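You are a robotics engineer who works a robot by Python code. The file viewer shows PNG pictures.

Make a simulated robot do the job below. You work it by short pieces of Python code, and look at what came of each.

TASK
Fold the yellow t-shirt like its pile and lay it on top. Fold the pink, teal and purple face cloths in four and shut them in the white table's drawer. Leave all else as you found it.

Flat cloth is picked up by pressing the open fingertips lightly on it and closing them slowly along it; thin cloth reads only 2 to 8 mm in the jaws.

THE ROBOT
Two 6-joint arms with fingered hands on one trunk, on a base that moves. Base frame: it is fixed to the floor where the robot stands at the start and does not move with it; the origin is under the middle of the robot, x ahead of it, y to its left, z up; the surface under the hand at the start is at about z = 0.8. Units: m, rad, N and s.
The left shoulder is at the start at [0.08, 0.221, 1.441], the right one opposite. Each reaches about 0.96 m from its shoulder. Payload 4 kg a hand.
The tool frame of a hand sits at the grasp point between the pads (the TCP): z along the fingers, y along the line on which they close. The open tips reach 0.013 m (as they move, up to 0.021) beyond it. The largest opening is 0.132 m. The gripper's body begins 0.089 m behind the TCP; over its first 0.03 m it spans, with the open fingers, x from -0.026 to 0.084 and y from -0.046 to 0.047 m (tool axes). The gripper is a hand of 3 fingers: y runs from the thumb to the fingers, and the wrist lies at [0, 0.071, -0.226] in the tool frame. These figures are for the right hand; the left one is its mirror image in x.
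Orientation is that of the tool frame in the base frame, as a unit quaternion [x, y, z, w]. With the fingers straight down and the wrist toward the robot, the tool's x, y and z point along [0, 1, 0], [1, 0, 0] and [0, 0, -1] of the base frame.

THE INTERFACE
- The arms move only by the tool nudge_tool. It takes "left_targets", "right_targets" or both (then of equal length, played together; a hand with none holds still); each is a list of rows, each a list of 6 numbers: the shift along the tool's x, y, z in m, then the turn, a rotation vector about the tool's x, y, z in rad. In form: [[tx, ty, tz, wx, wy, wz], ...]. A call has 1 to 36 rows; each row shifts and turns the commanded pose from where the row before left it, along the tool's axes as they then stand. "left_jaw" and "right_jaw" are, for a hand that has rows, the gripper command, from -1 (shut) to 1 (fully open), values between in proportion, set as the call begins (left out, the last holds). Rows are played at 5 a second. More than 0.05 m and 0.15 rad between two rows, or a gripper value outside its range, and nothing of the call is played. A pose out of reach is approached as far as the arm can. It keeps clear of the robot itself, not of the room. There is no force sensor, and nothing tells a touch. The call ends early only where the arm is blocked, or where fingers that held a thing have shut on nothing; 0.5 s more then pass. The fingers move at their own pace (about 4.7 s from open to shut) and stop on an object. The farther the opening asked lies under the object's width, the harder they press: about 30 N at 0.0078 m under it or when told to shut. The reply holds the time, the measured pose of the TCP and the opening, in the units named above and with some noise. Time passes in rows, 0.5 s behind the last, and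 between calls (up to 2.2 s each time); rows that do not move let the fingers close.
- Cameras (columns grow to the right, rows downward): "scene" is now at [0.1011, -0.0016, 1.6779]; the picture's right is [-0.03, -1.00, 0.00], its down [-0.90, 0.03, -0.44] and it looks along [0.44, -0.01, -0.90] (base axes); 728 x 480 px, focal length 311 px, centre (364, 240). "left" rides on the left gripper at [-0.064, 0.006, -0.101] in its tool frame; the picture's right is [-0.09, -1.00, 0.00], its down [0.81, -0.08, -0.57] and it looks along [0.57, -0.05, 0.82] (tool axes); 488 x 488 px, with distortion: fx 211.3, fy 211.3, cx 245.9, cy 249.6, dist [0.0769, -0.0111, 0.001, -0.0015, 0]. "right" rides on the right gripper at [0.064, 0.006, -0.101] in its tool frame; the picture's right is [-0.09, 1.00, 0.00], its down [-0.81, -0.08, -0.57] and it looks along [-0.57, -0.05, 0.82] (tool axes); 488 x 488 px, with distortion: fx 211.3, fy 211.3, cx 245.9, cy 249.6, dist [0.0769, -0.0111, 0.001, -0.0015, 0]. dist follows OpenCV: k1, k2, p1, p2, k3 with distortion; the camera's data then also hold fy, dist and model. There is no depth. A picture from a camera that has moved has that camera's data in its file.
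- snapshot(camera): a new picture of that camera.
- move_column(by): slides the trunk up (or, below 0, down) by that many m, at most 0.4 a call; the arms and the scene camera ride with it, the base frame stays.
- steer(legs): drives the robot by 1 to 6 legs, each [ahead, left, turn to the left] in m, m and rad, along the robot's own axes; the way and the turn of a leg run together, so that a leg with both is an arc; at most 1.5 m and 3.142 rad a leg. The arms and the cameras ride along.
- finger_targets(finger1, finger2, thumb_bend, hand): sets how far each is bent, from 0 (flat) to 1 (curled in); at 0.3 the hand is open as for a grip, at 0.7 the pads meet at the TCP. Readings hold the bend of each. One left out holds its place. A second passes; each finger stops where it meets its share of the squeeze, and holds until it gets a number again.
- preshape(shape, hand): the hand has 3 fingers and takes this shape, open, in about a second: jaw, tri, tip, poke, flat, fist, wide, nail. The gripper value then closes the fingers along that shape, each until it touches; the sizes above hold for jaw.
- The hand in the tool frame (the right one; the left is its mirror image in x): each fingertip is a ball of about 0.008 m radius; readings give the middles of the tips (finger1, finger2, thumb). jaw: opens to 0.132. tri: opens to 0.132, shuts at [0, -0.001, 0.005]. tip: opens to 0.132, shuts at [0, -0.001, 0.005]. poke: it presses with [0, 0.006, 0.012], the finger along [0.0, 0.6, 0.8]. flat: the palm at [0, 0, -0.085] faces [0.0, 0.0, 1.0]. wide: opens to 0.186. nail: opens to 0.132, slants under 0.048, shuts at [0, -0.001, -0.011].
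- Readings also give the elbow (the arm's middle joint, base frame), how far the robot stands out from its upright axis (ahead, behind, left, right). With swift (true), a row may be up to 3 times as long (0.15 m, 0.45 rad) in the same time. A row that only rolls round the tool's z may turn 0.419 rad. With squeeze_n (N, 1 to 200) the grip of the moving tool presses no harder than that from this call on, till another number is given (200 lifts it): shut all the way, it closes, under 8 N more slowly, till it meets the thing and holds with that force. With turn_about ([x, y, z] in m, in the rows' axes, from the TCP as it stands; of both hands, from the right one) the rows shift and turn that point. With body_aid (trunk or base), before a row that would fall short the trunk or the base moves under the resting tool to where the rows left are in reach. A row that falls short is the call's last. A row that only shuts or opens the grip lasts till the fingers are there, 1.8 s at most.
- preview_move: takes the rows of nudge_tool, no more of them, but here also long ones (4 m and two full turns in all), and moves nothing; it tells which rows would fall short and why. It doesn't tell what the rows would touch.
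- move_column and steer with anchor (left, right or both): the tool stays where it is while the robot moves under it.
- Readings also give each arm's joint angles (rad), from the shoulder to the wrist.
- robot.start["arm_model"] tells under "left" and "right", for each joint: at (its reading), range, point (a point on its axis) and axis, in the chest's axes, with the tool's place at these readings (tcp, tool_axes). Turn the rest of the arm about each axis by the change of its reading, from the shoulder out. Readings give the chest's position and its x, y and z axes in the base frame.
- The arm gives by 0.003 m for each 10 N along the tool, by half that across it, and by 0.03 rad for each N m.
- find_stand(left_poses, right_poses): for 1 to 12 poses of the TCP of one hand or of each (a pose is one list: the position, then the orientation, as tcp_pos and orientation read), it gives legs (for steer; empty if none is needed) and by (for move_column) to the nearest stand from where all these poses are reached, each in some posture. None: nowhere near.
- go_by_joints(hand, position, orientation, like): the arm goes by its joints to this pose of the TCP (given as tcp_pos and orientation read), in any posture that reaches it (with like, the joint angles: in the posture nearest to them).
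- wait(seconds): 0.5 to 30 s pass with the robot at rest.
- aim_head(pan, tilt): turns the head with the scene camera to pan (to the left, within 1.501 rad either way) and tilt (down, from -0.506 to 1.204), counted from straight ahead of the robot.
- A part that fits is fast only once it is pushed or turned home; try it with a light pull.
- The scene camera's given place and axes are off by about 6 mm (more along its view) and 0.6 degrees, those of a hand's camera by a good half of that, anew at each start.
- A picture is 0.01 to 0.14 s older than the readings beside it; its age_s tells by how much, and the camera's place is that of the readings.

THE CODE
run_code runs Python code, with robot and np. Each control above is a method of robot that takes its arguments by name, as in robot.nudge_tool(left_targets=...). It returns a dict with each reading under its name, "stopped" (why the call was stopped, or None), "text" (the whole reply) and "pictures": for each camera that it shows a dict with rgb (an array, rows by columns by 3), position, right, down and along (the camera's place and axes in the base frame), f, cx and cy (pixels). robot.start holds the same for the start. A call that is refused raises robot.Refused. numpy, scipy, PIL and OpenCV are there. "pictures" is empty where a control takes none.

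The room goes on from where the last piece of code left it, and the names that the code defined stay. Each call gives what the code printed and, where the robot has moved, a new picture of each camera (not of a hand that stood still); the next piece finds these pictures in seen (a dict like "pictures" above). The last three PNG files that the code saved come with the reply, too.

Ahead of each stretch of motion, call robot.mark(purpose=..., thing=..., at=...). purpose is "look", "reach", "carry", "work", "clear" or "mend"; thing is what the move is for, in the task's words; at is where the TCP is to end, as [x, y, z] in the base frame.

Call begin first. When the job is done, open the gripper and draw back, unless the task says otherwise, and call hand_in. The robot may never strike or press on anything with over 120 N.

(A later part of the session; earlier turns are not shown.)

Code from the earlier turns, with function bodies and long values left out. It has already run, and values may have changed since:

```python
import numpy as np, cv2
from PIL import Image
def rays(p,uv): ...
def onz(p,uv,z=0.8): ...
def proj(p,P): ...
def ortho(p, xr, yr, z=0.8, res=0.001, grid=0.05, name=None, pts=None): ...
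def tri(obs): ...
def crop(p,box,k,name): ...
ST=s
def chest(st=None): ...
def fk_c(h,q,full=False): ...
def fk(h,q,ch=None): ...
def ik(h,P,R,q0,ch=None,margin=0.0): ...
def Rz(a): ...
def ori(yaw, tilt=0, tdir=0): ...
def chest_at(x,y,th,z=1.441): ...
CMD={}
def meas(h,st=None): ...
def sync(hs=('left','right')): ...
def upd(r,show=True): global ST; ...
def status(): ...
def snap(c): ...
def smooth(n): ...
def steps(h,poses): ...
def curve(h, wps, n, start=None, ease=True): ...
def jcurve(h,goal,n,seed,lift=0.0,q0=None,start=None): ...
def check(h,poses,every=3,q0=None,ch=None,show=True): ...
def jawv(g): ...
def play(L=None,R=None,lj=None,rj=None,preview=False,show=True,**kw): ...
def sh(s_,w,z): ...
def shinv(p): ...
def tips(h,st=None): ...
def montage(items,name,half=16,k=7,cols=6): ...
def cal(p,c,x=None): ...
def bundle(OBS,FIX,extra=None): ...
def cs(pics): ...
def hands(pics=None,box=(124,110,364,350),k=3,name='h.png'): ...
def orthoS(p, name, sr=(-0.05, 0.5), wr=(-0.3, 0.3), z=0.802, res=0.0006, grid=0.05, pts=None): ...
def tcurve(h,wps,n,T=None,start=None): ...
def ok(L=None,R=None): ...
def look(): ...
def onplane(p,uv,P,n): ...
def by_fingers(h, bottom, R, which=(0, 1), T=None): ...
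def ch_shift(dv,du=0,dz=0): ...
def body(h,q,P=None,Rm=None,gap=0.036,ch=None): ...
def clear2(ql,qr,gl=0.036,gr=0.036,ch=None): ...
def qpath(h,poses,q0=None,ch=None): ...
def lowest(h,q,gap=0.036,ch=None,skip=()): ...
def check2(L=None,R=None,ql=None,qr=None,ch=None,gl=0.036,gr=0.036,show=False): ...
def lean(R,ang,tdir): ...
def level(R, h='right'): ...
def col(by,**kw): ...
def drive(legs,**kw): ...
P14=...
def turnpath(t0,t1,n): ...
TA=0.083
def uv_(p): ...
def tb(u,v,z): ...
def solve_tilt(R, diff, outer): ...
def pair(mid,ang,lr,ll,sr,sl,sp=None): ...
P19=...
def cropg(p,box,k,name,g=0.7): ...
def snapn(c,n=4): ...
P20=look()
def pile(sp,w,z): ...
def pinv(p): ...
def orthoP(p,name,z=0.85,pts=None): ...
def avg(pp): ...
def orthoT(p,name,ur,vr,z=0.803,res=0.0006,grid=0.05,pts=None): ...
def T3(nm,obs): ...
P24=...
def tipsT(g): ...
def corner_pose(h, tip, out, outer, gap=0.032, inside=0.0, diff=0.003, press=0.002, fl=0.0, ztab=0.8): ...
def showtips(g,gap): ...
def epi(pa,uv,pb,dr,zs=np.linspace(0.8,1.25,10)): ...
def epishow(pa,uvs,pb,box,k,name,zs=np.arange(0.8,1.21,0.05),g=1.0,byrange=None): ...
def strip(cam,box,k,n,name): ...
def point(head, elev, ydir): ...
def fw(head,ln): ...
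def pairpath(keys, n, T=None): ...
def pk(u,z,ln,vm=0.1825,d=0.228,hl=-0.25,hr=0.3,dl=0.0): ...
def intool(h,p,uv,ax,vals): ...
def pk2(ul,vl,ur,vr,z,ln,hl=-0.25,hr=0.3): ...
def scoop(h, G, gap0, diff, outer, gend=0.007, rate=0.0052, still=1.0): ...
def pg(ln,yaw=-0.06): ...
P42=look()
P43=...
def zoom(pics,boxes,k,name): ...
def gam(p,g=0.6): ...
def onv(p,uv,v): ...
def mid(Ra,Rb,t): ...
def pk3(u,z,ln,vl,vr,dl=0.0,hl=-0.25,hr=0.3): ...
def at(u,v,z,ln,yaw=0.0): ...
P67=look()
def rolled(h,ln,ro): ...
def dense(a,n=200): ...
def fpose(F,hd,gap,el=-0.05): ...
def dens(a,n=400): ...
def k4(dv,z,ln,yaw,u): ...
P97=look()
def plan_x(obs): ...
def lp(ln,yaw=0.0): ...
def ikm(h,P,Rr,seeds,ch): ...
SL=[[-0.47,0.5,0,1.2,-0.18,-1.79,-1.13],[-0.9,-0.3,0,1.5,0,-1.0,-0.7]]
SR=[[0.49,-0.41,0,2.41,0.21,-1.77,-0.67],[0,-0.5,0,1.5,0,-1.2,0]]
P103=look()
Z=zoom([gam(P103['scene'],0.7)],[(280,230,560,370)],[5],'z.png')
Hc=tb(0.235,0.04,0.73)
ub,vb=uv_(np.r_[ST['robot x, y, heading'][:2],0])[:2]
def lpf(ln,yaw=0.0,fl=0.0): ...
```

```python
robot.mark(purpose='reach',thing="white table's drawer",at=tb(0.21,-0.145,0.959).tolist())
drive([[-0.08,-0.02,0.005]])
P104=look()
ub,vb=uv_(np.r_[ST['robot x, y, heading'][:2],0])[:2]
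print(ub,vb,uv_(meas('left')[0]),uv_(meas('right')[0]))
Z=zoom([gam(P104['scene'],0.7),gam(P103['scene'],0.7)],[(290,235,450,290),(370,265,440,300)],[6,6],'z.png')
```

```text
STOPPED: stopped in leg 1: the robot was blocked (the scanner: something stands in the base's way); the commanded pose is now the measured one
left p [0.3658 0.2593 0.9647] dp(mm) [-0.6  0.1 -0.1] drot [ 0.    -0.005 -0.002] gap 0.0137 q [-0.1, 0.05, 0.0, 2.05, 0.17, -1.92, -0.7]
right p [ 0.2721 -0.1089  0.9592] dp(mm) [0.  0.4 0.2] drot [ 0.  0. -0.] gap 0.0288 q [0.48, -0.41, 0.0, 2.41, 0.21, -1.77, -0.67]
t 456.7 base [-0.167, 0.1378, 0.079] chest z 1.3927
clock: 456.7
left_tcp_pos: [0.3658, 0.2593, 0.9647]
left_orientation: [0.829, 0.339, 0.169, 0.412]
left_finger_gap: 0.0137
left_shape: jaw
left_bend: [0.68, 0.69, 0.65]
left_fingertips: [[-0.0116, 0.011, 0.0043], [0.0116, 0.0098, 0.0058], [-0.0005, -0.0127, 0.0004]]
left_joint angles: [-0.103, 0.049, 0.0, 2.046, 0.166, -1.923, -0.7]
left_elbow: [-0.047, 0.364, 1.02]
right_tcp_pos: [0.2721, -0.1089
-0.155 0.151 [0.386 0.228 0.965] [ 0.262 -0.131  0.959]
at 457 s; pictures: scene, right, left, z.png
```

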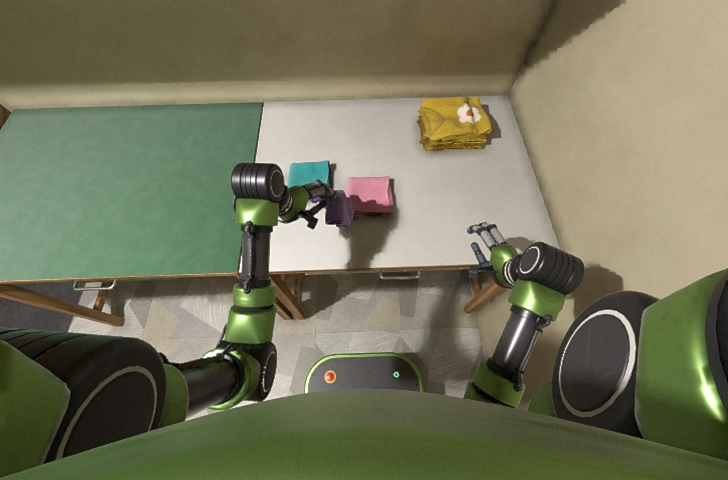

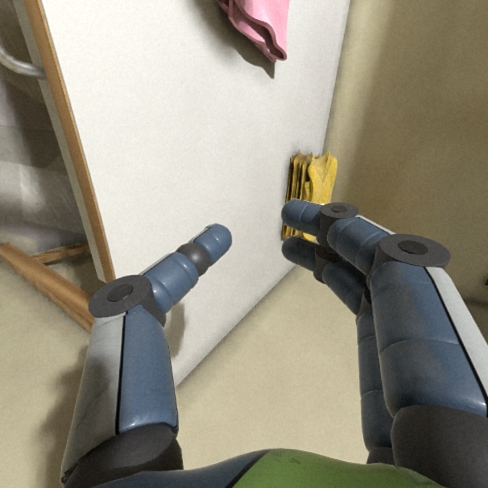

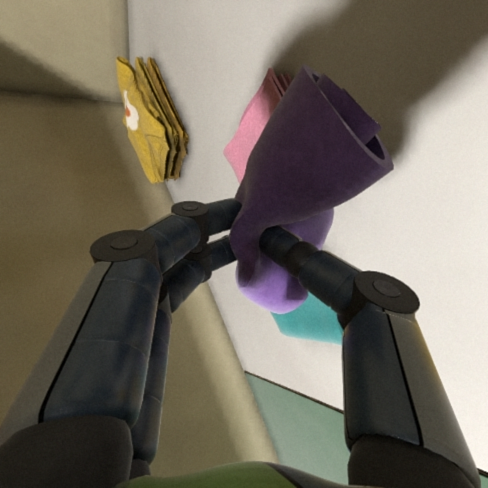

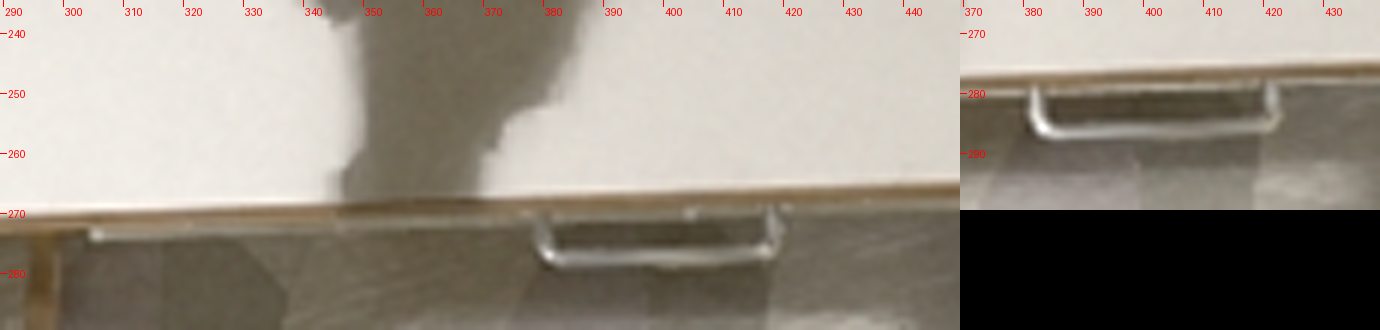

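```python
print({k:v for k,v in ST.items() if 'stand' in k})
Hc=tb(-0.5,0.1,0.15)
found=[]
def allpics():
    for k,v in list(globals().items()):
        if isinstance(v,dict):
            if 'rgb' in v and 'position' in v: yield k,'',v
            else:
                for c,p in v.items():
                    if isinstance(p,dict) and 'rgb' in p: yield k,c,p
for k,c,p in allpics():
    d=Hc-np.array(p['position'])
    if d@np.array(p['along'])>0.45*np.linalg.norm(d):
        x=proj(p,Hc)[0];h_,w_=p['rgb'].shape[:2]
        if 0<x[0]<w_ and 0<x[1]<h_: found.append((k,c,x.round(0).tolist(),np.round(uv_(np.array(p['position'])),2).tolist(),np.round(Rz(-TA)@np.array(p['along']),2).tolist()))
for f in found:
    if f[3][0]<0.3 and not (f[1]=='scene' and abs(f[4][1])<0.2): print(f)
print(len(found))
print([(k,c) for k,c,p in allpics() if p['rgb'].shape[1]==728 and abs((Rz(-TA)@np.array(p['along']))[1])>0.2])
```

```text
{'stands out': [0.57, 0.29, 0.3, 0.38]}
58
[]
at 457 s; pictures: none, as the robot has not moved
```

```python
for f in found: print(f)
```

```text
('P2', 'left', [9.0, 266.0], [0.75, 0.37, 0.96], [-0.19, -0.54, -0.82])
('Q2', 'left', [11.0, 266.0], [0.74, 0.37, 0.96], [-0.19, -0.54, -0.82])
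('P6', 'left', [102.0, 265.0], [0.34, 0.35, 0.91], [-0.25, -0.51, -0.82])
('P7', 'left', [136.0, 212.0], [0.56, 0.34, 0.92], [-0.47, -0.52, -0.72])
('P7', 'right', [381.0, 106.0], [0.48, -0.05, 0.92], [-0.25, 0.56, -0.79])
('P10', 'left', [220.0, 338.0], [0.65, 0.02, 0.96], [-0.53, -0.02, -0.85])
('P10', 'right', [247.0, 421.0], [0.51, 0.02, 0.98], [-0.23, -0.03, -0.97])
('P11', 'left', [220.0, 345.0], [0.65, 0.03, 0.92], [-0.53, -0.02, -0.85])
('P11', 'right', [249.0, 433.0], [0.51, 0.03, 0.94], [-0.22, -0.03, -0.97])
('P12', 'left', [192.0, 325.0], [0.64, 0.4, 0.92], [-0.57, -0.53, -0.62])
('P12', 'right', [287.0, 436.0], [0.48, 0.37, 0.96], [-0.15, -0.18, -0.97])
('P13', 'left', [213.0, 316.0], [0.64, 0.38, 0.98], [-0.57, -0.4, -0.72])
('P13', 'right', [282.0, 427.0], [0.48, 0.36, 1.0], [-0.15, -0.18, -0.97])
('P14', 'left', [34.0, 254.0], [0.54, 0.32, 0.92], [-0.2, -0.54, -0.82])
('P14', 'right', [251.0, 329.0], [0.57, 0.01, 1.06], [-0.49, 0.06, -0.87])
('P15', 'left', [194.0, 320.0], [0.56, 0.28, 0.92], [-0.52, -0.25, -0.82])
('P15', 'right', [251.0, 329.0], [0.57, 0.01, 1.06], [-0.49, 0.06, -0.87])
('P16', 'right', [251.0, 329.0], [0.57, 0.01, 1.06], [-0.49, 0.06, -0.87])
('P17', 'left', [233.0, 366.0], [0.44, 0.28, 0.97], [-0.34, -0.17, -0.93])
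('P17', 'right', [256.0, 331.0], [0.58, 0.29, 0.97], [-0.52, -0.15, -0.84])
('P18', 'left', [234.0, 374.0], [0.44, 0.28, 0.93], [-0.34, -0.17, -0.93])
('P18', 'right', [258.0, 337.0], [0.58, 0.3, 0.92], [-0.52, -0.15, -0.84])
('P19', 'left', [173.0, 484.0], [0.64, 0.16, 1.2], [-0.02, -0.25, -0.97])
('P19', 'right', [270.0, 385.0], [0.79, 0.13, 1.2], [-0.32, 0.07, -0.94])
('P20', 'right', [248.0, 391.0], [0.84, -0.01, 1.2], [-0.32, 0.07, -0.94])
('P23', 'right', [300.0, 473.0], [0.72, 0.26, 1.08], [-0.14, 0.06, -0.99])
('P24', 'left', [111.0, 222.0], [0.46, 0.88, 1.03], [-0.21, -0.86, -0.46])
('P24', 'right', [337.0, 309.0], [0.49, 0.54, 0.97], [-0.57, 0.06, -0.82])
('P25', 'left', [111.0, 222.0], [0.46, 0.88, 1.03], [-0.21, -0.86, -0.46])
('P25', 'right', [277.0, 326.0], [0.48, 0.57, 0.92], [-0.57, -0.13, -0.81])
('P26', 'left', [111.0, 222.0], [0.46, 0.88, 1.03], [-0.21, -0.86, -0.46])
('P27', 'left', [72.0, 214.0], [0.52, 0.86, 1.02], [-0.18, -0.91, -0.37])
('P28', 'left', [72.0, 214.0], [0.52, 0.86, 1.02], [-0.18, -0.91, -0.37])
('P29', 'left', [72.0, 214.0], [0.52, 0.86, 1.02], [-0.18, -0.91, -0.37])
('P39', 'right', [293.0, 316.0], [0.57, 0.32, 0.92], [-0.58, -0.02, -0.82])
('Pa', '', [382.0, 360.0], [0.56, -0.01, 0.9], [-0.54, 0.68, -0.49])
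('P40', 'right', [262.0, 311.0], [0.57, 0.31, 0.95], [-0.59, -0.18, -0.79])
('P41', 'right', [371.0, 347.0], [0.56, 0.02, 0.93], [-0.54, 0.62, -0.57])
('P42', 'right', [368.0, 348.0], [0.55, -0.06, 0.92], [-0.54, 0.67, -0.52])
('P43', 'right', [378.0, 382.0], [0.65, 0.45, 1.03], [-0.46, 0.33, -0.83])
('P44', 'right', [364.0, 365.0], [0.67, 0.55, 0.92], [-0.46, 0.1, -0.88])
('P45', 'right', [374.0, 371.0], [0.67, 0.55, 0.92], [-0.45, 0.13, -0.88])
('P46', 'right', [370.0, 365.0], [0.67, 0.55, 0.95], [-0.45, 0.13, -0.88])
('P47', 'right', [337.0, 332.0], [0.68, 0.57, 0.95], [-0.58, 0.06, -0.81])
('P48', 'right', [367.0, 337.0], [0.68, 0.57, 0.92], [-0.53, 0.11, -0.84])
('P49', 'right', [367.0, 337.0], [0.68, 0.57, 0.92], [-0.53, 0.11, -0.84])
('P63', 'right', [307.0, 321.0], [0.62, 0.48, 0.92], [-0.57, -0.07, -0.82])
('P64', 'right', [286.0, 317.0], [0.62, 0.5, 0.91], [-0.57, -0.2, -0.8])
('P65', 'right', [283.0, 313.0], [0.62, 0.5, 0.95], [-0.57, -0.2, -0.8])
('P66', 'right', [415.0, 394.0], [0.62, 0.18, 0.9], [-0.57, 0.65, -0.5])
('P67', 'right', [362.0, 346.0], [0.62, 0.15, 0.97], [-0.57, 0.51, -0.64])
('P68', 'right', [383.0, 355.0], [0.8, 0.55, 1.0], [-0.5, 0.21, -0.84])
('P69', 'right', [284.0, 376.0], [0.81, 0.6, 0.92], [-0.5, -0.09, -0.86])
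('P70', 'right', [285.0, 378.0], [0.82, 0.6, 0.92], [-0.5, -0.09, -0.86])
('P94', 'right', [360.0, 313.0], [0.64, 0.81, 0.92], [-0.57, -0.06, -0.82])
('P95', 'right', [322.0, 298.0], [0.64, 0.81, 0.95], [-0.57, -0.22, -0.79])
('P96', 'right', [322.0, 298.0], [0.64, 0.81, 0.95], [-0.57, -0.22, -0.79])
('P97', 'right', [394.0, 340.0], [0.65, 0.65, 1.0], [-0.58, 0.23, -0.78])
at 457 s; pictures: none, as the robot has not moved
```

```python
Z=zoom([gam(P19['right'],0.6),gam(P20['right'],0.6)],[(120,300,420,488),(100,300,400,488)],[3,3],'z.png')
Z2=zoom([gam(P14['right'],0.6),gam(P24['left'],0.6)],[(120,280,420,488),(0,60,250,400)],[3,3],'z2.png')
Z3=zoom([gam(P43['right'],0.6),gam(P67['right'],0.6)],[(150,280,450,488),(150,250,450,488)],[3,3],'z3.png')
```

```text
at 457 s; pictures: z.png, z2.png, z3.png
```

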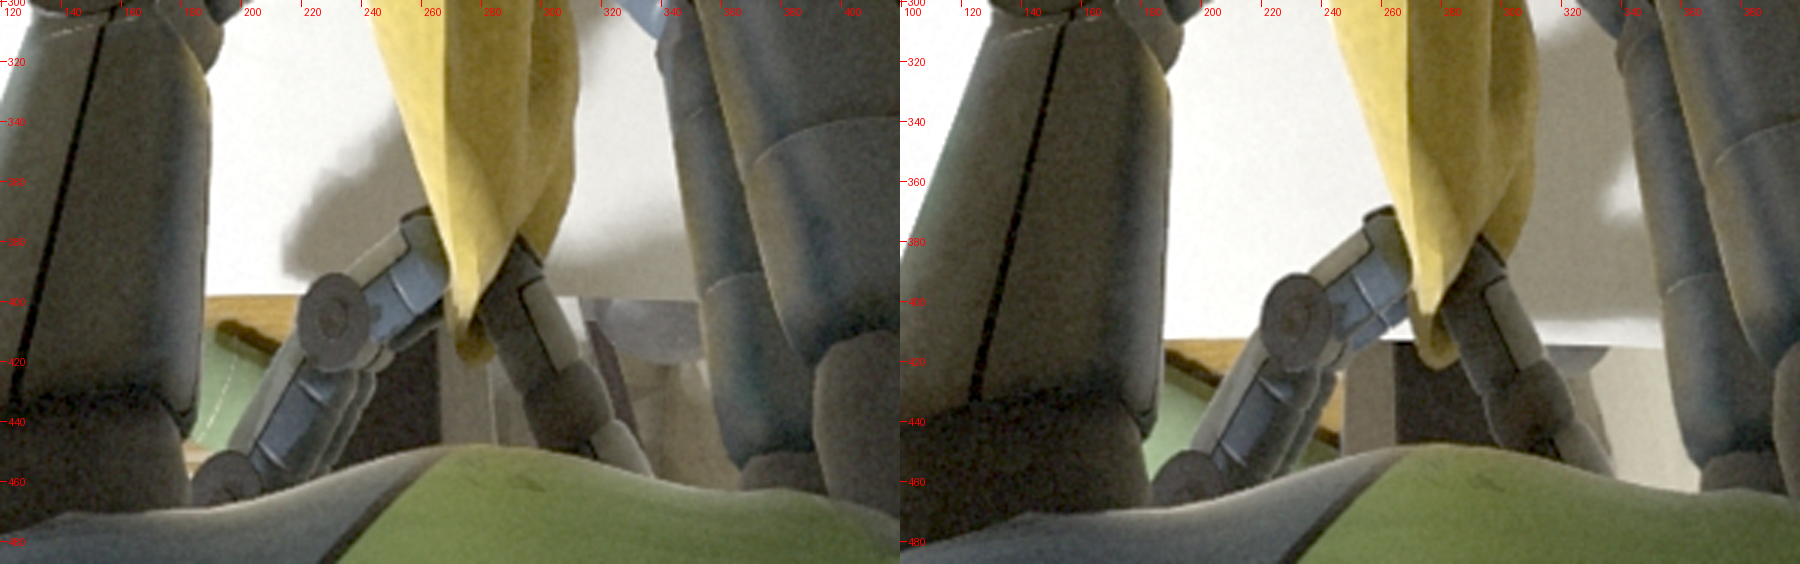

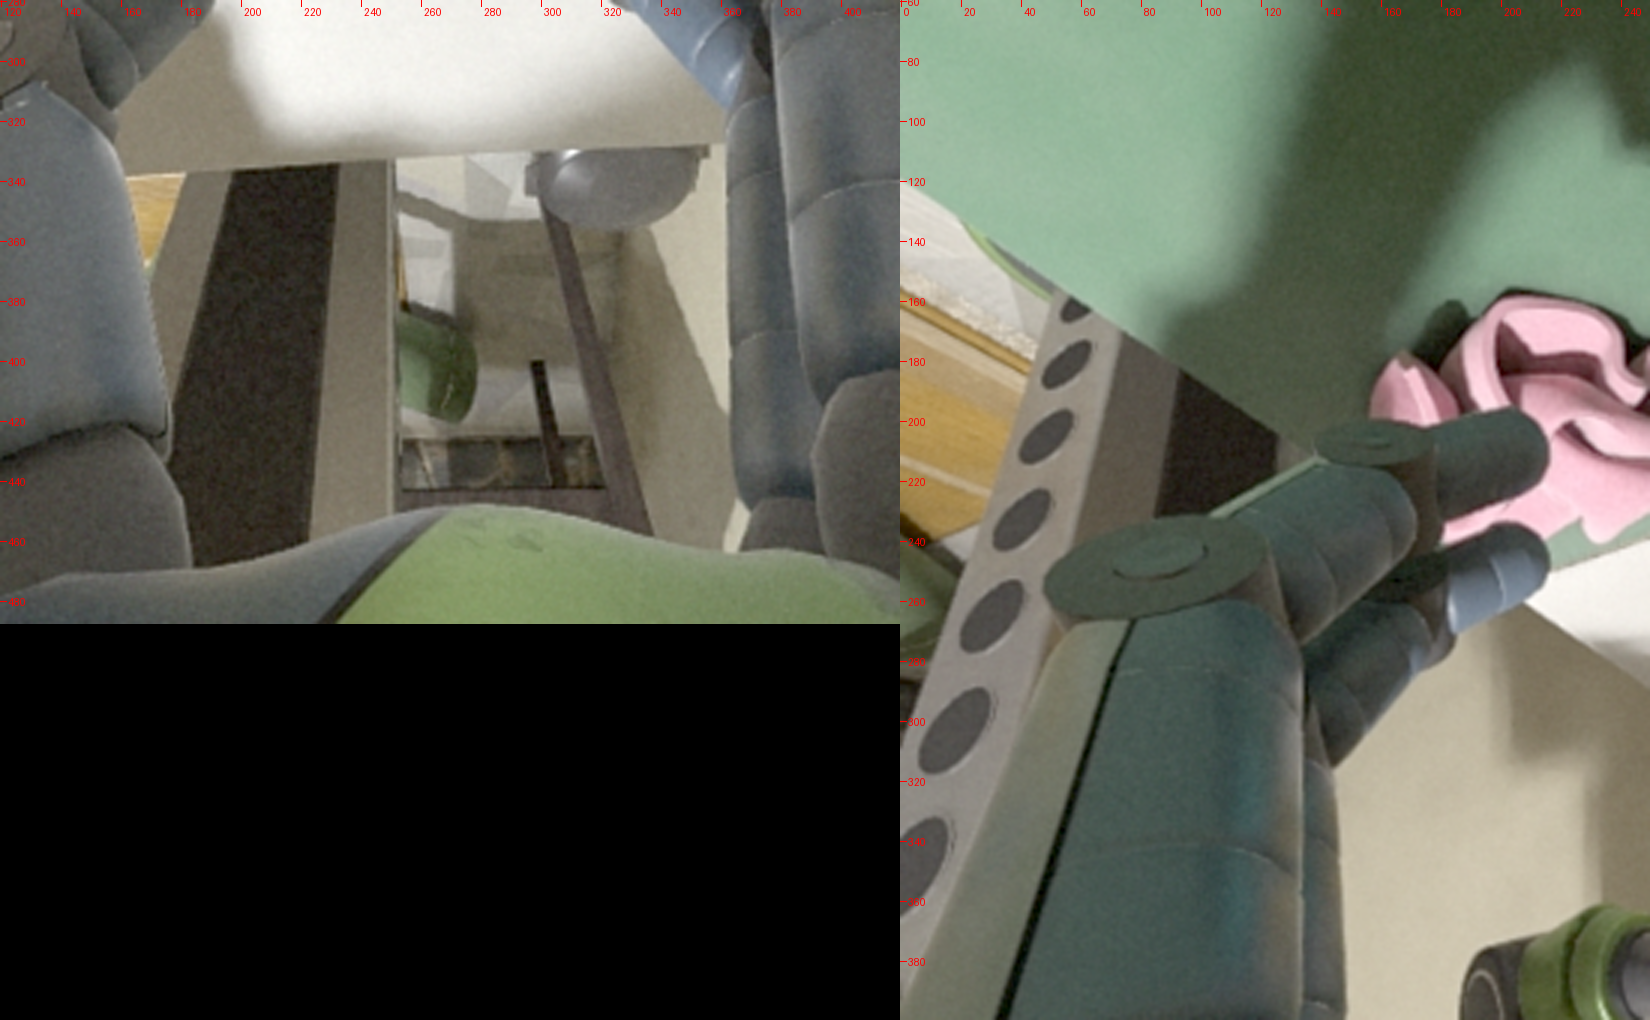

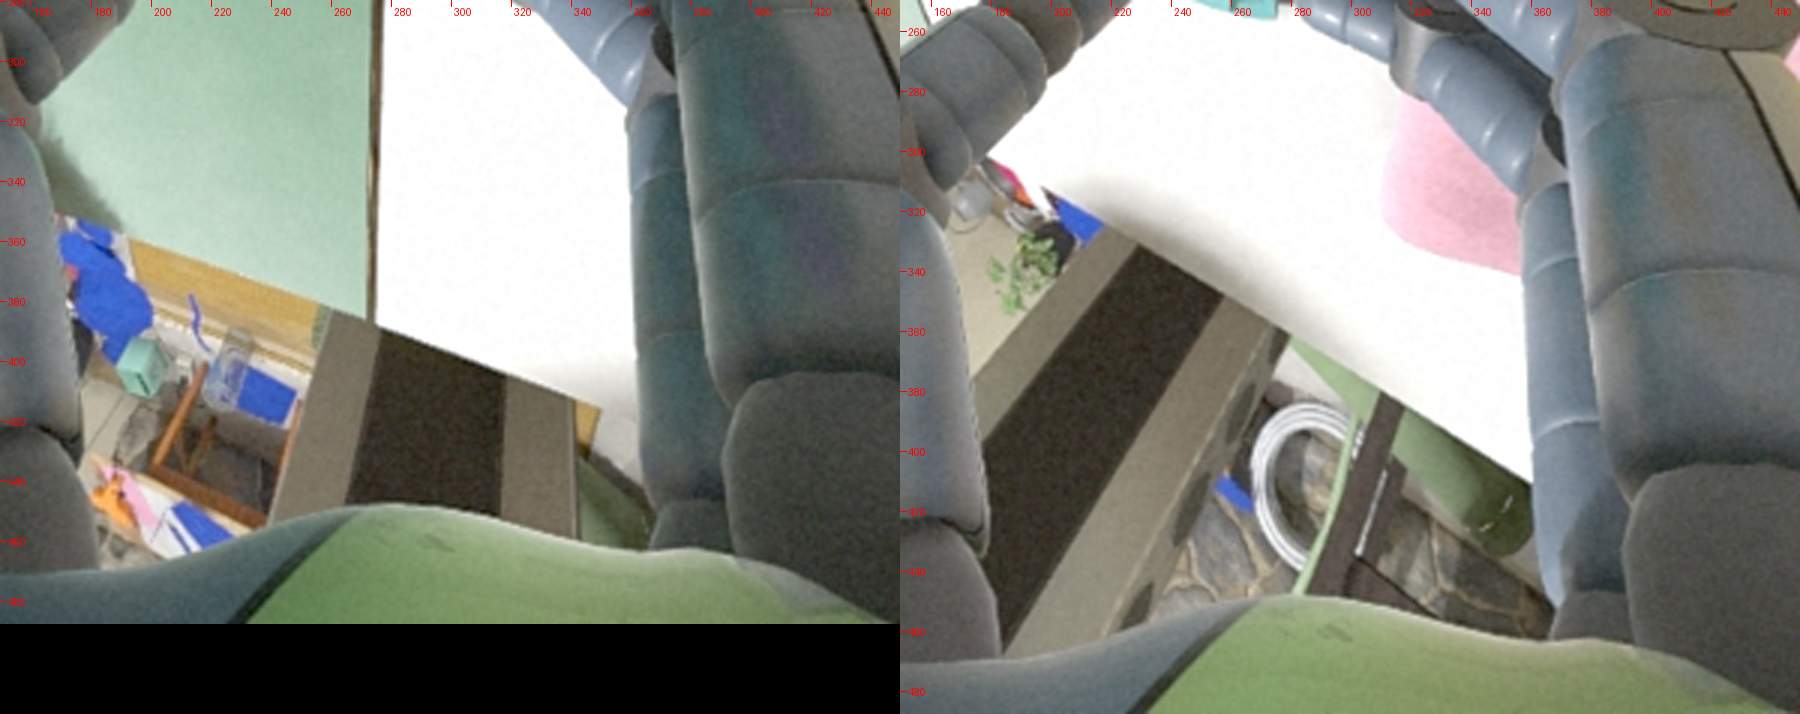

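```python
for nm,pt in [('leg foot',(546,200)),('bucket near',(620,228)),('bucket l',(540,180)),('bucket r',(700,160)),('far foot',(538,362))]:
    p,uv=Z2(*pt);print(nm,[np.round(uv_(onz(p,np.array(uv),z)[0]),2).tolist() for z in (0,0.15,0.3)])
print('leg',plan_x([Z2(585,330),Z3(1375,440)]),plan_x([Z2(630,490),Z3(1340,555)]))
p,uv=Z2(1020,345);print('rug edge',[np.round(uv_(onz(p,np.array(Z2(*q)[1]),0)[0]),2).tolist() for q in [(1020,365),(905,300),(1030,350)]])
Image.fromarray(np.hstack([cv2.resize(gam(P,0.6)['rgb'][::-1,::-1].copy(),None,fx=1.6,fy=1.6) for P in (P97['right'],P42['right'])])).save('z.png')
```

```text
leg foot [[-0.88, -0.24, 0.0], [-0.68, -0.21, 0.15], [-0.47, -0.17, 0.3]]
bucket near [[-1.0, -0.43, 0.0], [-0.77, -0.37, 0.15], [-0.55, -0.3, 0.3]]
bucket l [[-0.81, -0.23, 0.0], [-0.61, -0.19, 0.15], [-0.42, -0.16, 0.3]]
bucket r [[-0.76, -0.59, 0.0], [-0.57, -0.51, 0.15], [-0.38, -0.42, 0.3]]
far foot [[-1.6, -0.23, 0.0], [-1.29, -0.2, 0.15], [-0.98, -0.16, 0.3]]
leg (array([1.069, 0.107]), [np.float64(0.79), np.float64(0.79)]) (array([1.072, 0.11 ]), [np.float64(0.88), np.float64(0.85)])
rug edge [[-0.66, 0.37, 0.0], [-0.65, 0.51, 0.0], [-0.61, 0.39, 0.0]]
at 457 s; pictures: z.png
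```

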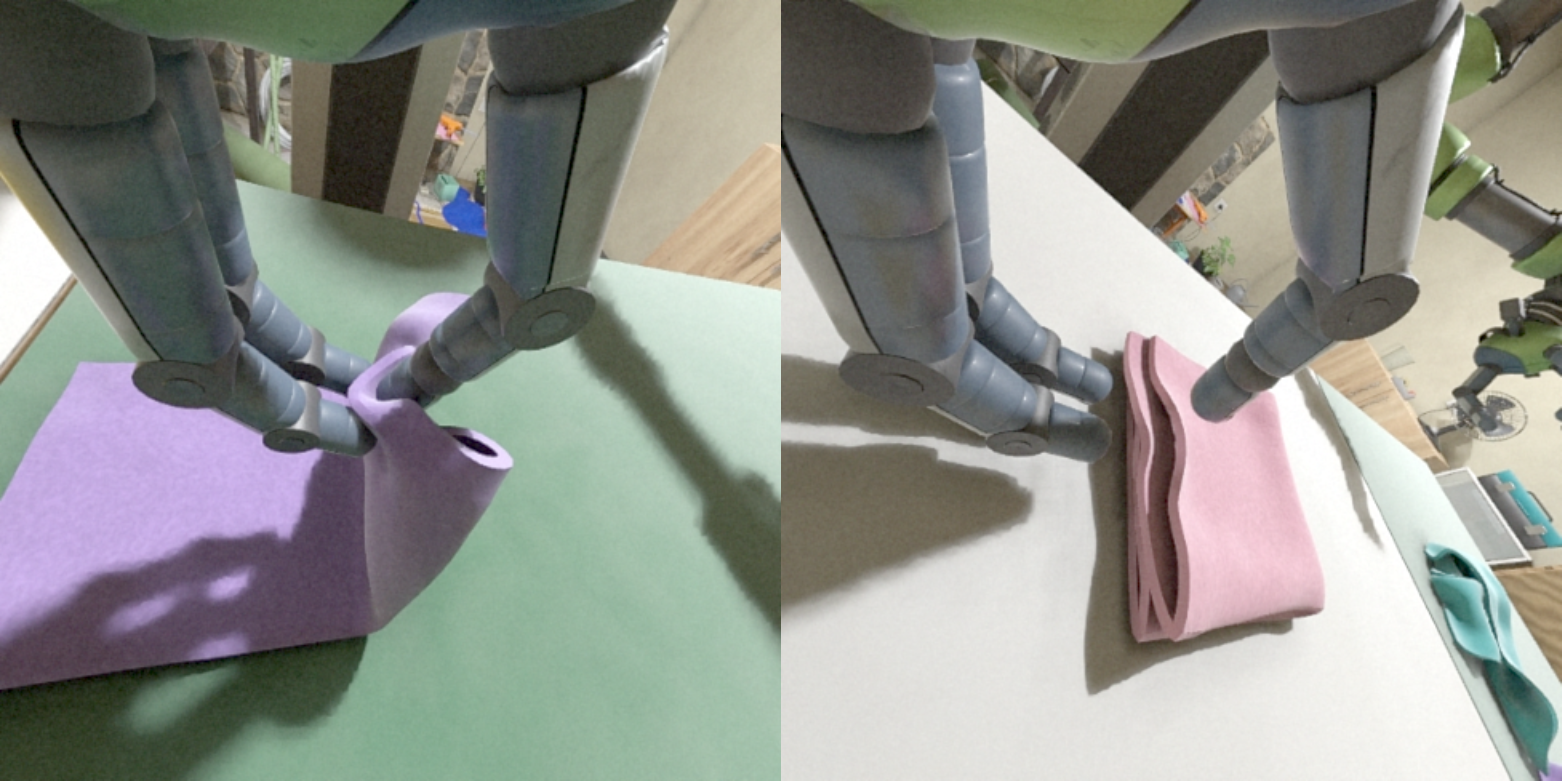

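```python
P105=look()
Z=zoom([gam(P105['right'],0.7),gam(P105['scene'],0.7)],[(0,0,120,300),(365,255,435,295)],[3,10],'z.png')
Z2=zoom([gam(P105['right'],0.7)],[(0,20,80,110)],[9],'z2.png')
```

```text
at 457 s; pictures: z.png, z2.png
```

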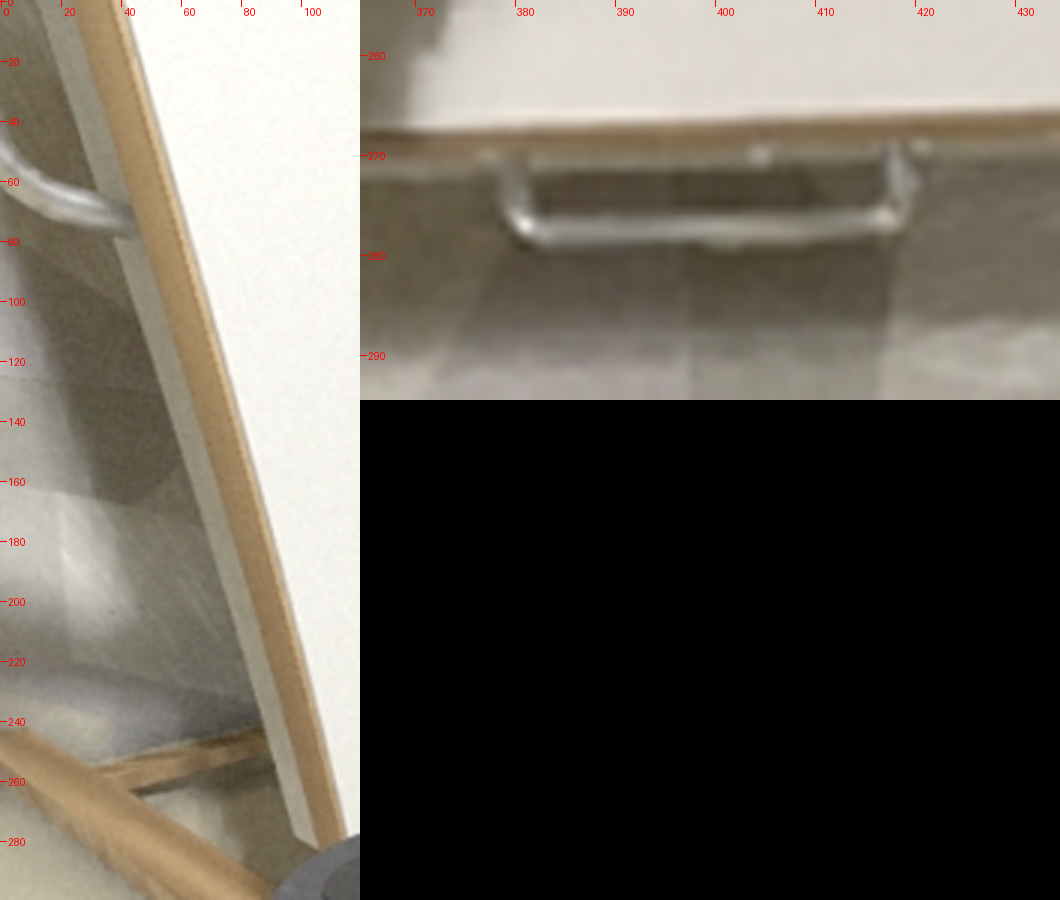

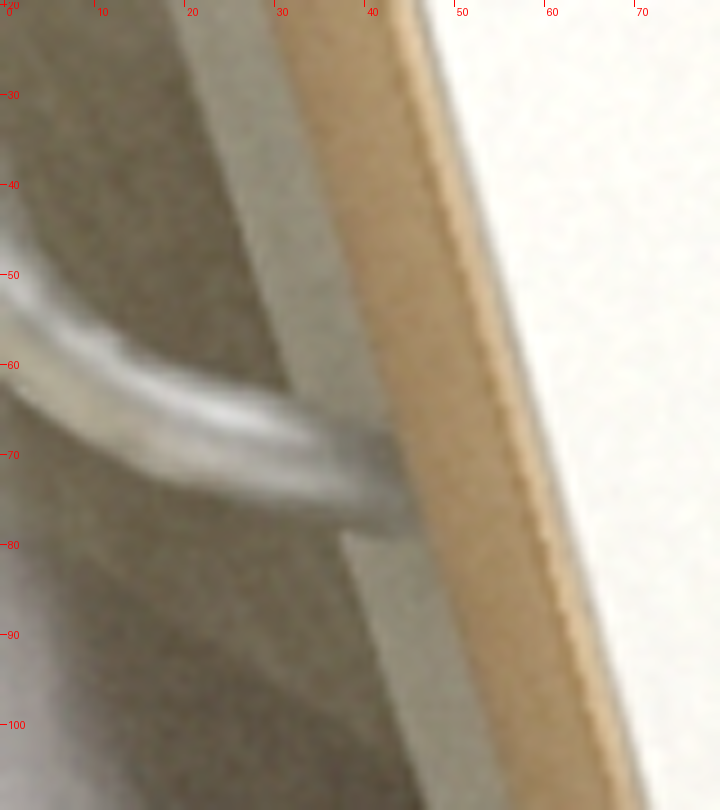

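```python
ES=dens(np.array([Z(*p)[1] for p in [(897,150),(900,180),(900,200),(890,216),(870,221),(800,225)]]))
for o in [Z2(*p) for p in [(5,310),(80,380),(170,425),(280,458),(380,478)]]:
    best=min((sum(np.abs(e).sum() for e in tri([o,(P105['scene'],s)])[1]),i) for i,s in enumerate(ES))
    X,e=tri([o,(P105['scene'],ES[best[1]])]);print(np.round(uv_(X),3),round(best[0],1),ES[best[1]].round(1))
def line_uz(obs):
    # a line along v seen in several pictures: its (u,z)
    A=np.zeros((2,2));b=np.zeros(2)
    for p,uv in obs:
        d=Rz(-TA)@rays(p,np.array(uv))[0];o=Rz(-TA)@np.array(p['position']);e=d[[0,2]]/np.linalg.norm(d[[0,2]]);M=np.eye(2)-np.outer(e,e);A+=M;b+=M@o[[0,2]]
    return np.linalg.solve(A,b).round(4)
print('top edge',uv_(onz(P105['right'],np.array(Z2(560,450)[1]),0.8)[0]),uv_(onz(P105['scene'],np.array(Z(890,113)[1]),0.8)[0]))
for nm,q in [('top bottom edge',(400,450)),('drawer lower edge',(365,600)),('drawer corner',None)]:
    o=Z2(*q) if q else Z(293,835)
    print(nm,[np.round(uv_(onz(o[0],np.array(o[1]),z)[0]),3).tolist() for z in (0.78,0.75,0.72,0.69,0.66)])
print([np.round(uv_(onz(P105['scene'],np.array(Z(800,168)[1]),z)[0]),3).tolist() for z in (0.75,0.72,0.69,0.66)])
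print(uv_(np.array(P105['right']['position'])))
```

```text
[ 0.255 -0.025  0.715] 3.4 [415.6 276.6]
[ 0.259 -0.027  0.706] 0.0 [415.8 276.5]
[ 0.259 -0.032  0.724] 0.0 [418.4 274.6]
[ 0.266 -0.033  0.726] 0.0 [418.5 272.4]
[ 0.272 -0.033  0.728] 0.0 [418.3 270.1]
top edge [ 0.257 -0.042  0.8  ] [ 0.259 -0.017  0.8  ]
top bottom edge [[0.255, -0.041, 0.78], [0.266, -0.034, 0.75], [0.277, -0.028, 0.72], [0.289, -0.022, 0.69], [0.3, -0.015, 0.66]]
drawer lower edge [[0.249, -0.052, 0.78], [0.26, -0.047, 0.75], [0.271, -0.042, 0.72], [0.281, -0.037, 0.69], [0.292, -0.032, 0.66]]
drawer corner [[0.249, -0.212, 0.78], [0.26, -0.228, 0.75], [0.27, -0.243, 0.72], [0.281, -0.259, 0.69], [0.292, -0.274, 0.66]]
[[0.261, 0.002, 0.75], [0.272, -0.003, 0.72], [0.283, -0.008, 0.69], [0.294, -0.013, 0.66]]
[ 0.166 -0.09   1.015]
at 457 s; pictures: none, as the robot has not moved
```

```python
sync(('right',))
PG=(tb(0.185,0.045,0.75),fw(0.0,1.22))
qg,e=ik('right',*PG,np.array([-0.8,-0.5,0,1.7,-0.3,-1,1.0]));print(qg.round(2),e)
R=tcurve('right',[(tb(0.205,-0.07,0.895),mid(CMD['right'][1],PG[1],0.35)),(tb(0.18,0.01,0.80),mid(CMD['right'][1],PG[1],0.8)),PG],18,T=[0.35,0.72,1])
check2(None,R,gl=0.013,gr=0.04)
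Q,E=qpath('right',R,np.array(ST['right_joint angles']),None)
def tabclear(h,q,gap,ch=None):
    best=(9,'')
    for a in body(h,q,gap=gap,ch=ch):
        x=uv_(a[0]);du=max(0.256-x[0],0);dz=max(0.773-x[2],x[2]-0.8,0);d=np.hypot(du,dz)-a[1]
        if d<best[0]:best=(round(float(d),3),a[2])
    return best
print([tabclear('right',q,0.04) for q in Q]);print(Q[::3].round(2))
```

```text
[-1.   -0.56  0.    1.75 -0.53 -0.96  1.25] 8.482515390259893e-16
right err 0.0mm@13 dq 0.28 margin 0.16(j3) low (0.705, 'finger') umax 0.290 vmin -0.280 top 0.00 end [-1.0, -0.56, 0.0, 1.75, -0.53, -0.96, 1.25]
clearance (0.228, 'upper', 'wrist') @ 16
[(0.123, 'tip'), (0.119, 'tip'), (0.111, 'tip'), (0.103, 'tip'), (0.095, 'tip'), (0.088, 'tip'), (0.08, 'tip'), (0.075, 'tip'), (0.072, 'tip'), (0.071, 'tip'), (0.065, 'tip'), (0.058, 'tip'), (0.054, 'tip'), (0.051, 'tip'), (0.05, 'tip'), (0.05, 'tip'), (0.049, 'tip'), (0.049, 'tip')]
[[ 0.47 -0.41  0.    2.4   0.2  -1.76 -0.66]
 [ 0.41 -0.58  0.    2.4   0.19 -1.55 -0.6 ]
 [ 0.19 -0.74  0.    2.33  0.13 -1.24 -0.37]
 [-0.36 -0.77  0.    2.16 -0.13 -0.97  0.31]
 [-0.81 -0.68  0.    1.95 -0.41 -0.96  0.95]
 [-0.98 -0.58  0.    1.79 -0.51 -0.96  1.21]]
at 457 s; pictures: none, as the robot has not moved
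```

```python
R=tcurve('right',[(tb(0.205,-0.07,0.895),mid(CMD['right'][1],PG[1],0.35)),(tb(0.183,0.01,0.80),mid(CMD['right'][1],PG[1],0.8)),PG],20,T=[0.27,0.68,1])
check2(None,R,gl=0.013,gr=0.04)
robot.mark(purpose='reach',thing="white table's drawer",at=tb(0.255,0.045,0.726).tolist())
play(None,R,rj=0.036)
P106=look()
Z=zoom([gam(P106['right'],0.7),gam(P106['scene'],0.7)],[(150,100,370,350),(360,250,440,320)],[4,8],'z.png')
```

```text
right err 0.0mm@1 dq 0.21 margin 0.16(j3) low (0.705, 'finger') umax 0.289 vmin -0.277 top 0.00 end [-1.0, -0.56, 0.0, 1.75, -0.53, -0.96, 1.25]
clearance (0.228, 'upper', 'wrist') @ 18
left p [0.3658 0.2593 0.9647] dp(mm) [-0.6  0.1 -0.1] drot [ 0.    -0.005 -0.002] gap 0.0137 q [-0.1, 0.05, 0.0, 2.05, 0.17, -1.92, -0.7]
right p [ 0.2709 -0.1079  0.958 ] dp(mm) [  90.3 -168.1  208. ] drot [-0.039  0.218  0.249] gap 0.0364 q [0.48, -0.41, 0.0, 2.41, 0.21, -1.77, -0.67]
t 457.6 base [-0.167, 0.1377, 0.079] chest z 1.3927
at 458 s; pictures: scene, right, z.png
```

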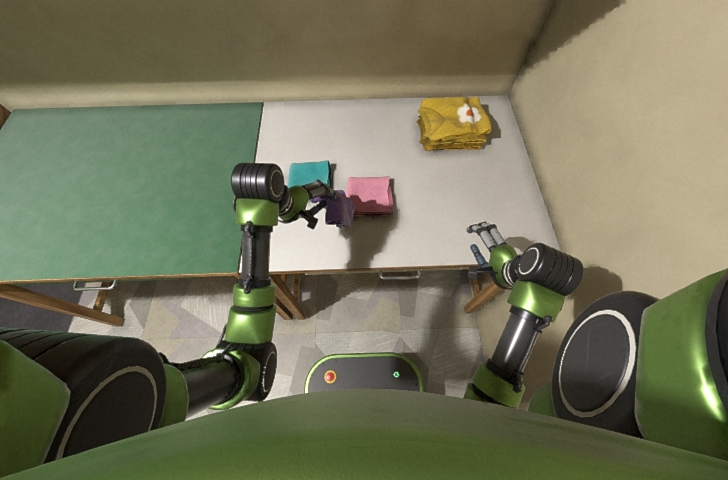

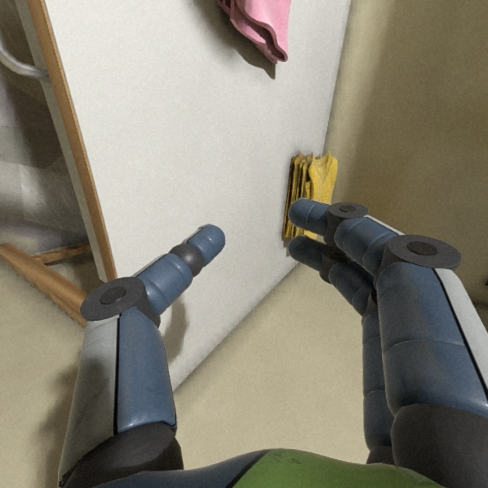

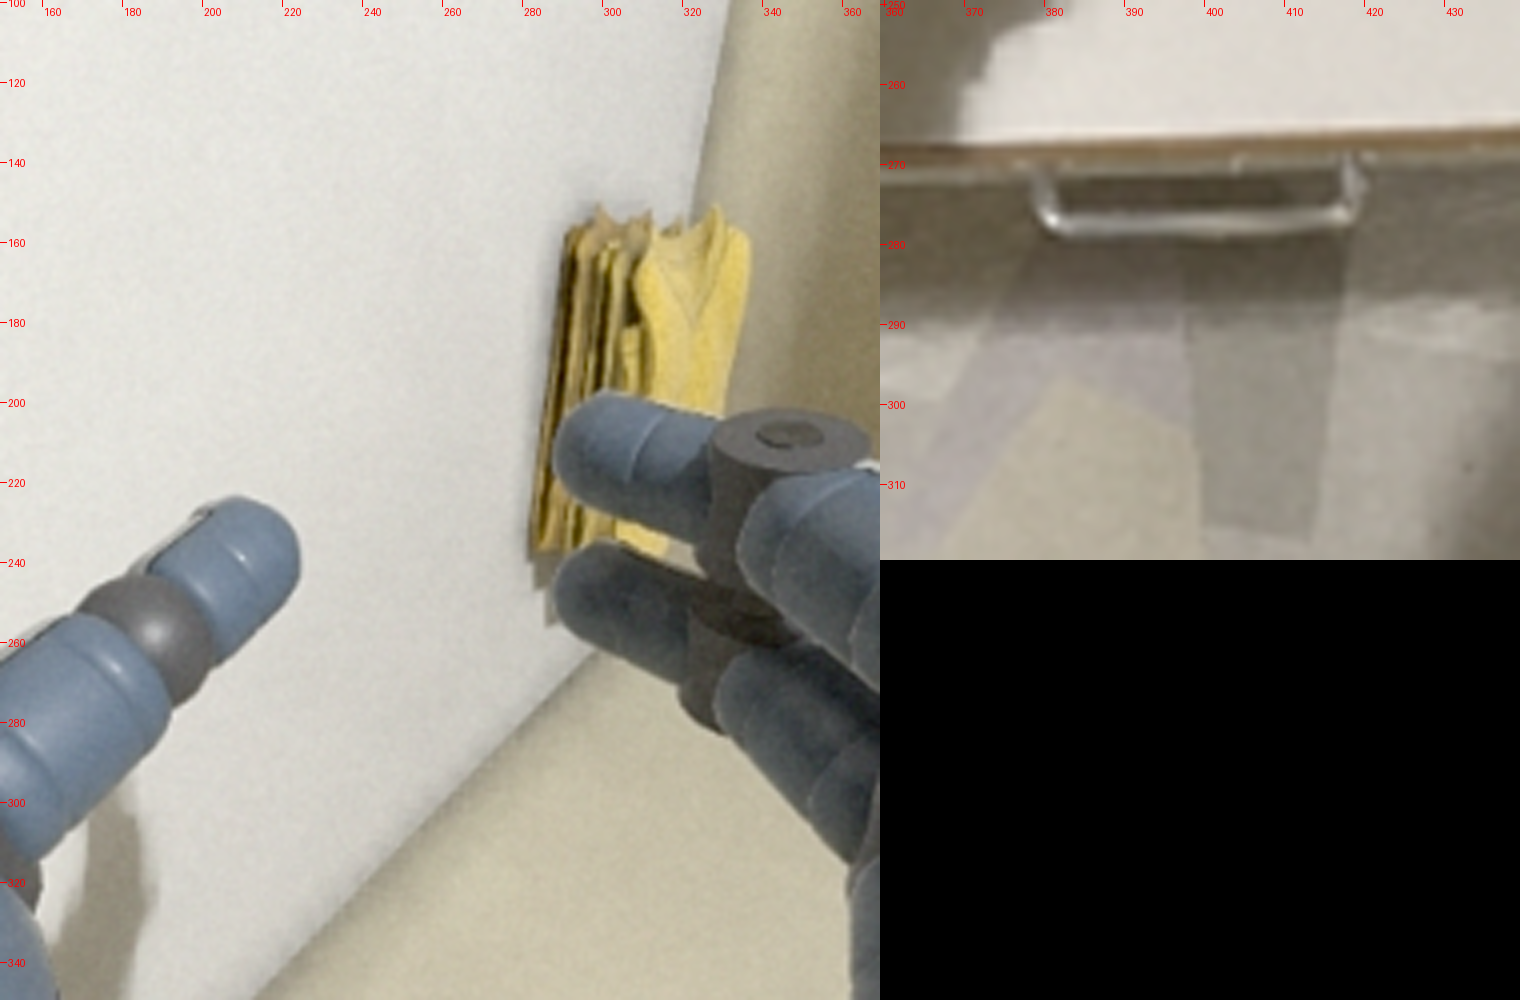

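```python
print(ST.get('text','')[-900:])
sync(('right',))
R=tcurve('right',[(tb(0.205,-0.07,0.895),mid(CMD['right'][1],PG[1],0.35)),(tb(0.183,0.01,0.80),mid(CMD['right'][1],PG[1],0.8)),PG],20,T=[0.27,0.68,1])
r=play(None,R,preview=True)
print(ST['right_elbow'],uv_(np.array(ST['right_elbow'])))
```

```text
923, -0.7]
left_elbow: [-0.047, 0.364, 1.02]
right_tcp_pos: [0.2709, -0.1079, 0.958]
right_orientation: [0.511, 0.714, 0.392, 0.276]
right_finger_gap: 0.0364
right_shape: jaw
right_bend: [0.59, 0.59, 0.59]
right_fingertips: [[0.0125, 0.0257, 0.005], [-0.012, 0.0261, 0.0051], [-0.0001, -0.0272, 0.0043]]
right_joint angles: [0.483, -0.414, 0.0, 2.407, 0.209, -1.766, -0.67]
right_elbow: [-0.175, -0.029, 1.034]
right hand out of reach, approached as far as the arm can: row 2 (row 2: the arm would meet the robot's body; short by 0.013 m and 0.017 rad)
right joints allow a turn about the tool's z of: [1.92, 0.0]
trunk travel left (down, up): [-0.645, 0.195]
robot x, y, heading: [-0.167, 0.1377, 0.079]
stands out: [0.57, 0.29, 0.3, 0.37]
chest position: [-0.1637, 0.1388, 1.3927]
chest axes: [[0.9968, 0.0797, -0.0013], [-0.0797, 0.9968, 0.0001], [0.0013, 0.0, 1.0]]
head pan, tilt: [-0.03, 1.115]
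right hand would fall short: row 1, 2, 3, 4, 5, 6, 7, 8, 9, 10, 11, 12, 13, 14, 15, 16, 17, 18, 19 (row 1: the arm would meet the robot's body; short by 0.004 m and 0.0 rad; another posture of the arm reaches the last pose; with body_aid the robot looks for a place from which the rows are in reach)
right fingertips at the last pose, as now bent (base frame): [[0.194, 0.073, 0.772], [0.196, 0.049, 0.772], [0.176, 0.06, 0.723]]
[-0.175, -0.029, 1.034] [-0.177 -0.014  1.034]
at 458 s; pictures: scene
```

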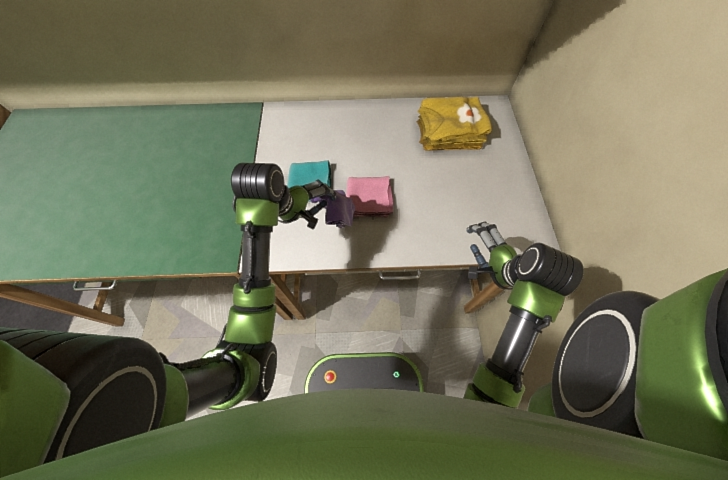

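```python
R=tcurve('right',[(tb(0.255,-0.04,0.935),fw(0.05,1.03)),(tb(0.195,0.03,0.85),fw(0.0,1.08)),(tb(0.178,0.045,0.785),fw(0,1.17)),PG],20,T=[0.3,0.62,0.85,1])
check2(None,R,gl=0.013,gr=0.04)
Q,E=qpath('right',R,np.array(ST['right_joint angles']),None)
print([tabclear('right',q,0.04)[0] for q in Q]);print(Q[::3].round(2))
r=play(None,R,preview=True)
```

```text
right err 0.0mm@4 dq 0.15 margin 0.14(j3) low (0.705, 'finger') umax 0.291 vmin -0.283 top 0.00 end [-1.0, -0.56, 0.0, 1.75, -0.53, -0.96, 1.25]
clearance (0.208, 'cam', 'cam') @ 8
[0.124, 0.123, 0.121, 0.117, 0.111, 0.105, 0.098, 0.087, 0.077, 0.069, 0.065, 0.066, 0.067, 0.061, 0.057, 0.055, 0.054, 0.052, 0.05, 0.049]
[[ 0.46 -0.41  0.    2.4   0.2  -1.76 -0.64]
 [ 0.19 -0.49  0.    2.42  0.11 -1.64 -0.32]
 [-0.16 -0.55  0.    2.39 -0.04 -1.51  0.11]
 [-0.53 -0.63  0.    2.28 -0.18 -1.34  0.52]
 [-0.83 -0.64  0.    2.11 -0.31 -1.21  0.9 ]
 [-1.   -0.61  0.    1.91 -0.45 -1.08  1.16]
 [-1.   -0.57  0.    1.76 -0.53 -0.97  1.25]]
right hand would fall short: row 2, 3, 4, 5, 6, 7, 8, 9, 10, 11, 12, 13, 14, 15, 16, 17, 18, 19 (row 2: the arm would meet the robot's body; short by 0.01 m and 0.017 rad; another posture of the arm reaches the last pose; with body_aid the robot looks for a place from which the rows are in reach)
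right fingertips at the last pose, as now bent (base frame): [[0.195, 0.073, 0.772], [0.196, 0.049, 0.772], [0.177, 0.06, 0.722]]
at 458 s; pictures: scene
```

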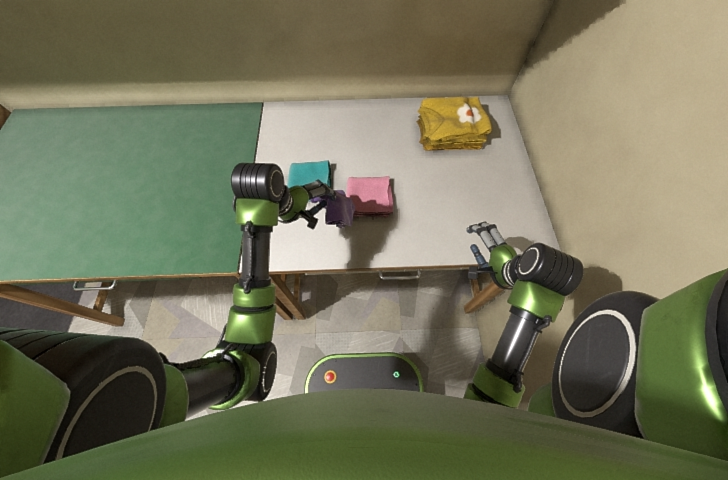

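```python
def pv(L=None,R=None):
    a={}
    n=max(len(L or []),len(R or []))
    if L: a['left_targets']=steps('left',list(L)+[L[-1]]*(n-len(L))).tolist()
    if R: a['right_targets']=steps('right',list(R)+[R[-1]]*(n-len(R))).tolist()
    t=robot.preview_move(**a)['text'];print([l[:420] for l in t.split('\n') if 'fingertips' not in l])
for u1,v1 in [(0.285,-0.05),(0.30,0.0)]:
    R=tcurve('right',[(tb(u1,v1,0.945),fw(0.1,1.0)),(tb(0.23,0.04,0.88),fw(0.0,1.05)),(tb(0.18,0.05,0.80),fw(0,1.15)),PG],20,T=[0.3,0.58,0.82,1])
    Q,E=qpath('right',R,np.array(ST['right_joint angles']),None);print(Q[:8,:2].round(2).tolist(),min(tabclear('right',q,0.04)[0] for q in Q))
    pv(None,R)
```

```text
[[0.46, -0.4], [0.41, -0.4], [0.33, -0.41], [0.23, -0.41], [0.14, -0.42], [0.04, -0.43], [-0.06, -0.43], [-0.19, -0.46]] 0.049
["right hand would fall short: row 2, 3, 4, 5, 6, 7, 8, 9, 10, 11, 12, 13, 14, 15, 16, 17, 18, 19 (row 2: the arm would meet the robot's body; short by 0.009 m and 0.017 rad; another posture of the arm reaches the last pose; with body_aid the robot looks for a place from which the rows are in reach)"]
[[0.44, -0.4], [0.35, -0.4], [0.2, -0.4], [0.04, -0.39], [-0.09, -0.38], [-0.19, -0.37], [-0.26, -0.37], [-0.34, -0.4]] 0.049
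["right hand would fall short: row 1, 2, 3, 4, 5, 6, 7, 8, 9, 10, 11, 12, 13, 14, 15, 16, 17, 18, 19 (row 1: the arm would meet the robot's body; short by 0.005 m and 0.0 rad; another posture of the arm reaches the last pose; with body_aid the robot looks for a place from which the rows are in reach)"]
at 458 s; pictures: scene
```

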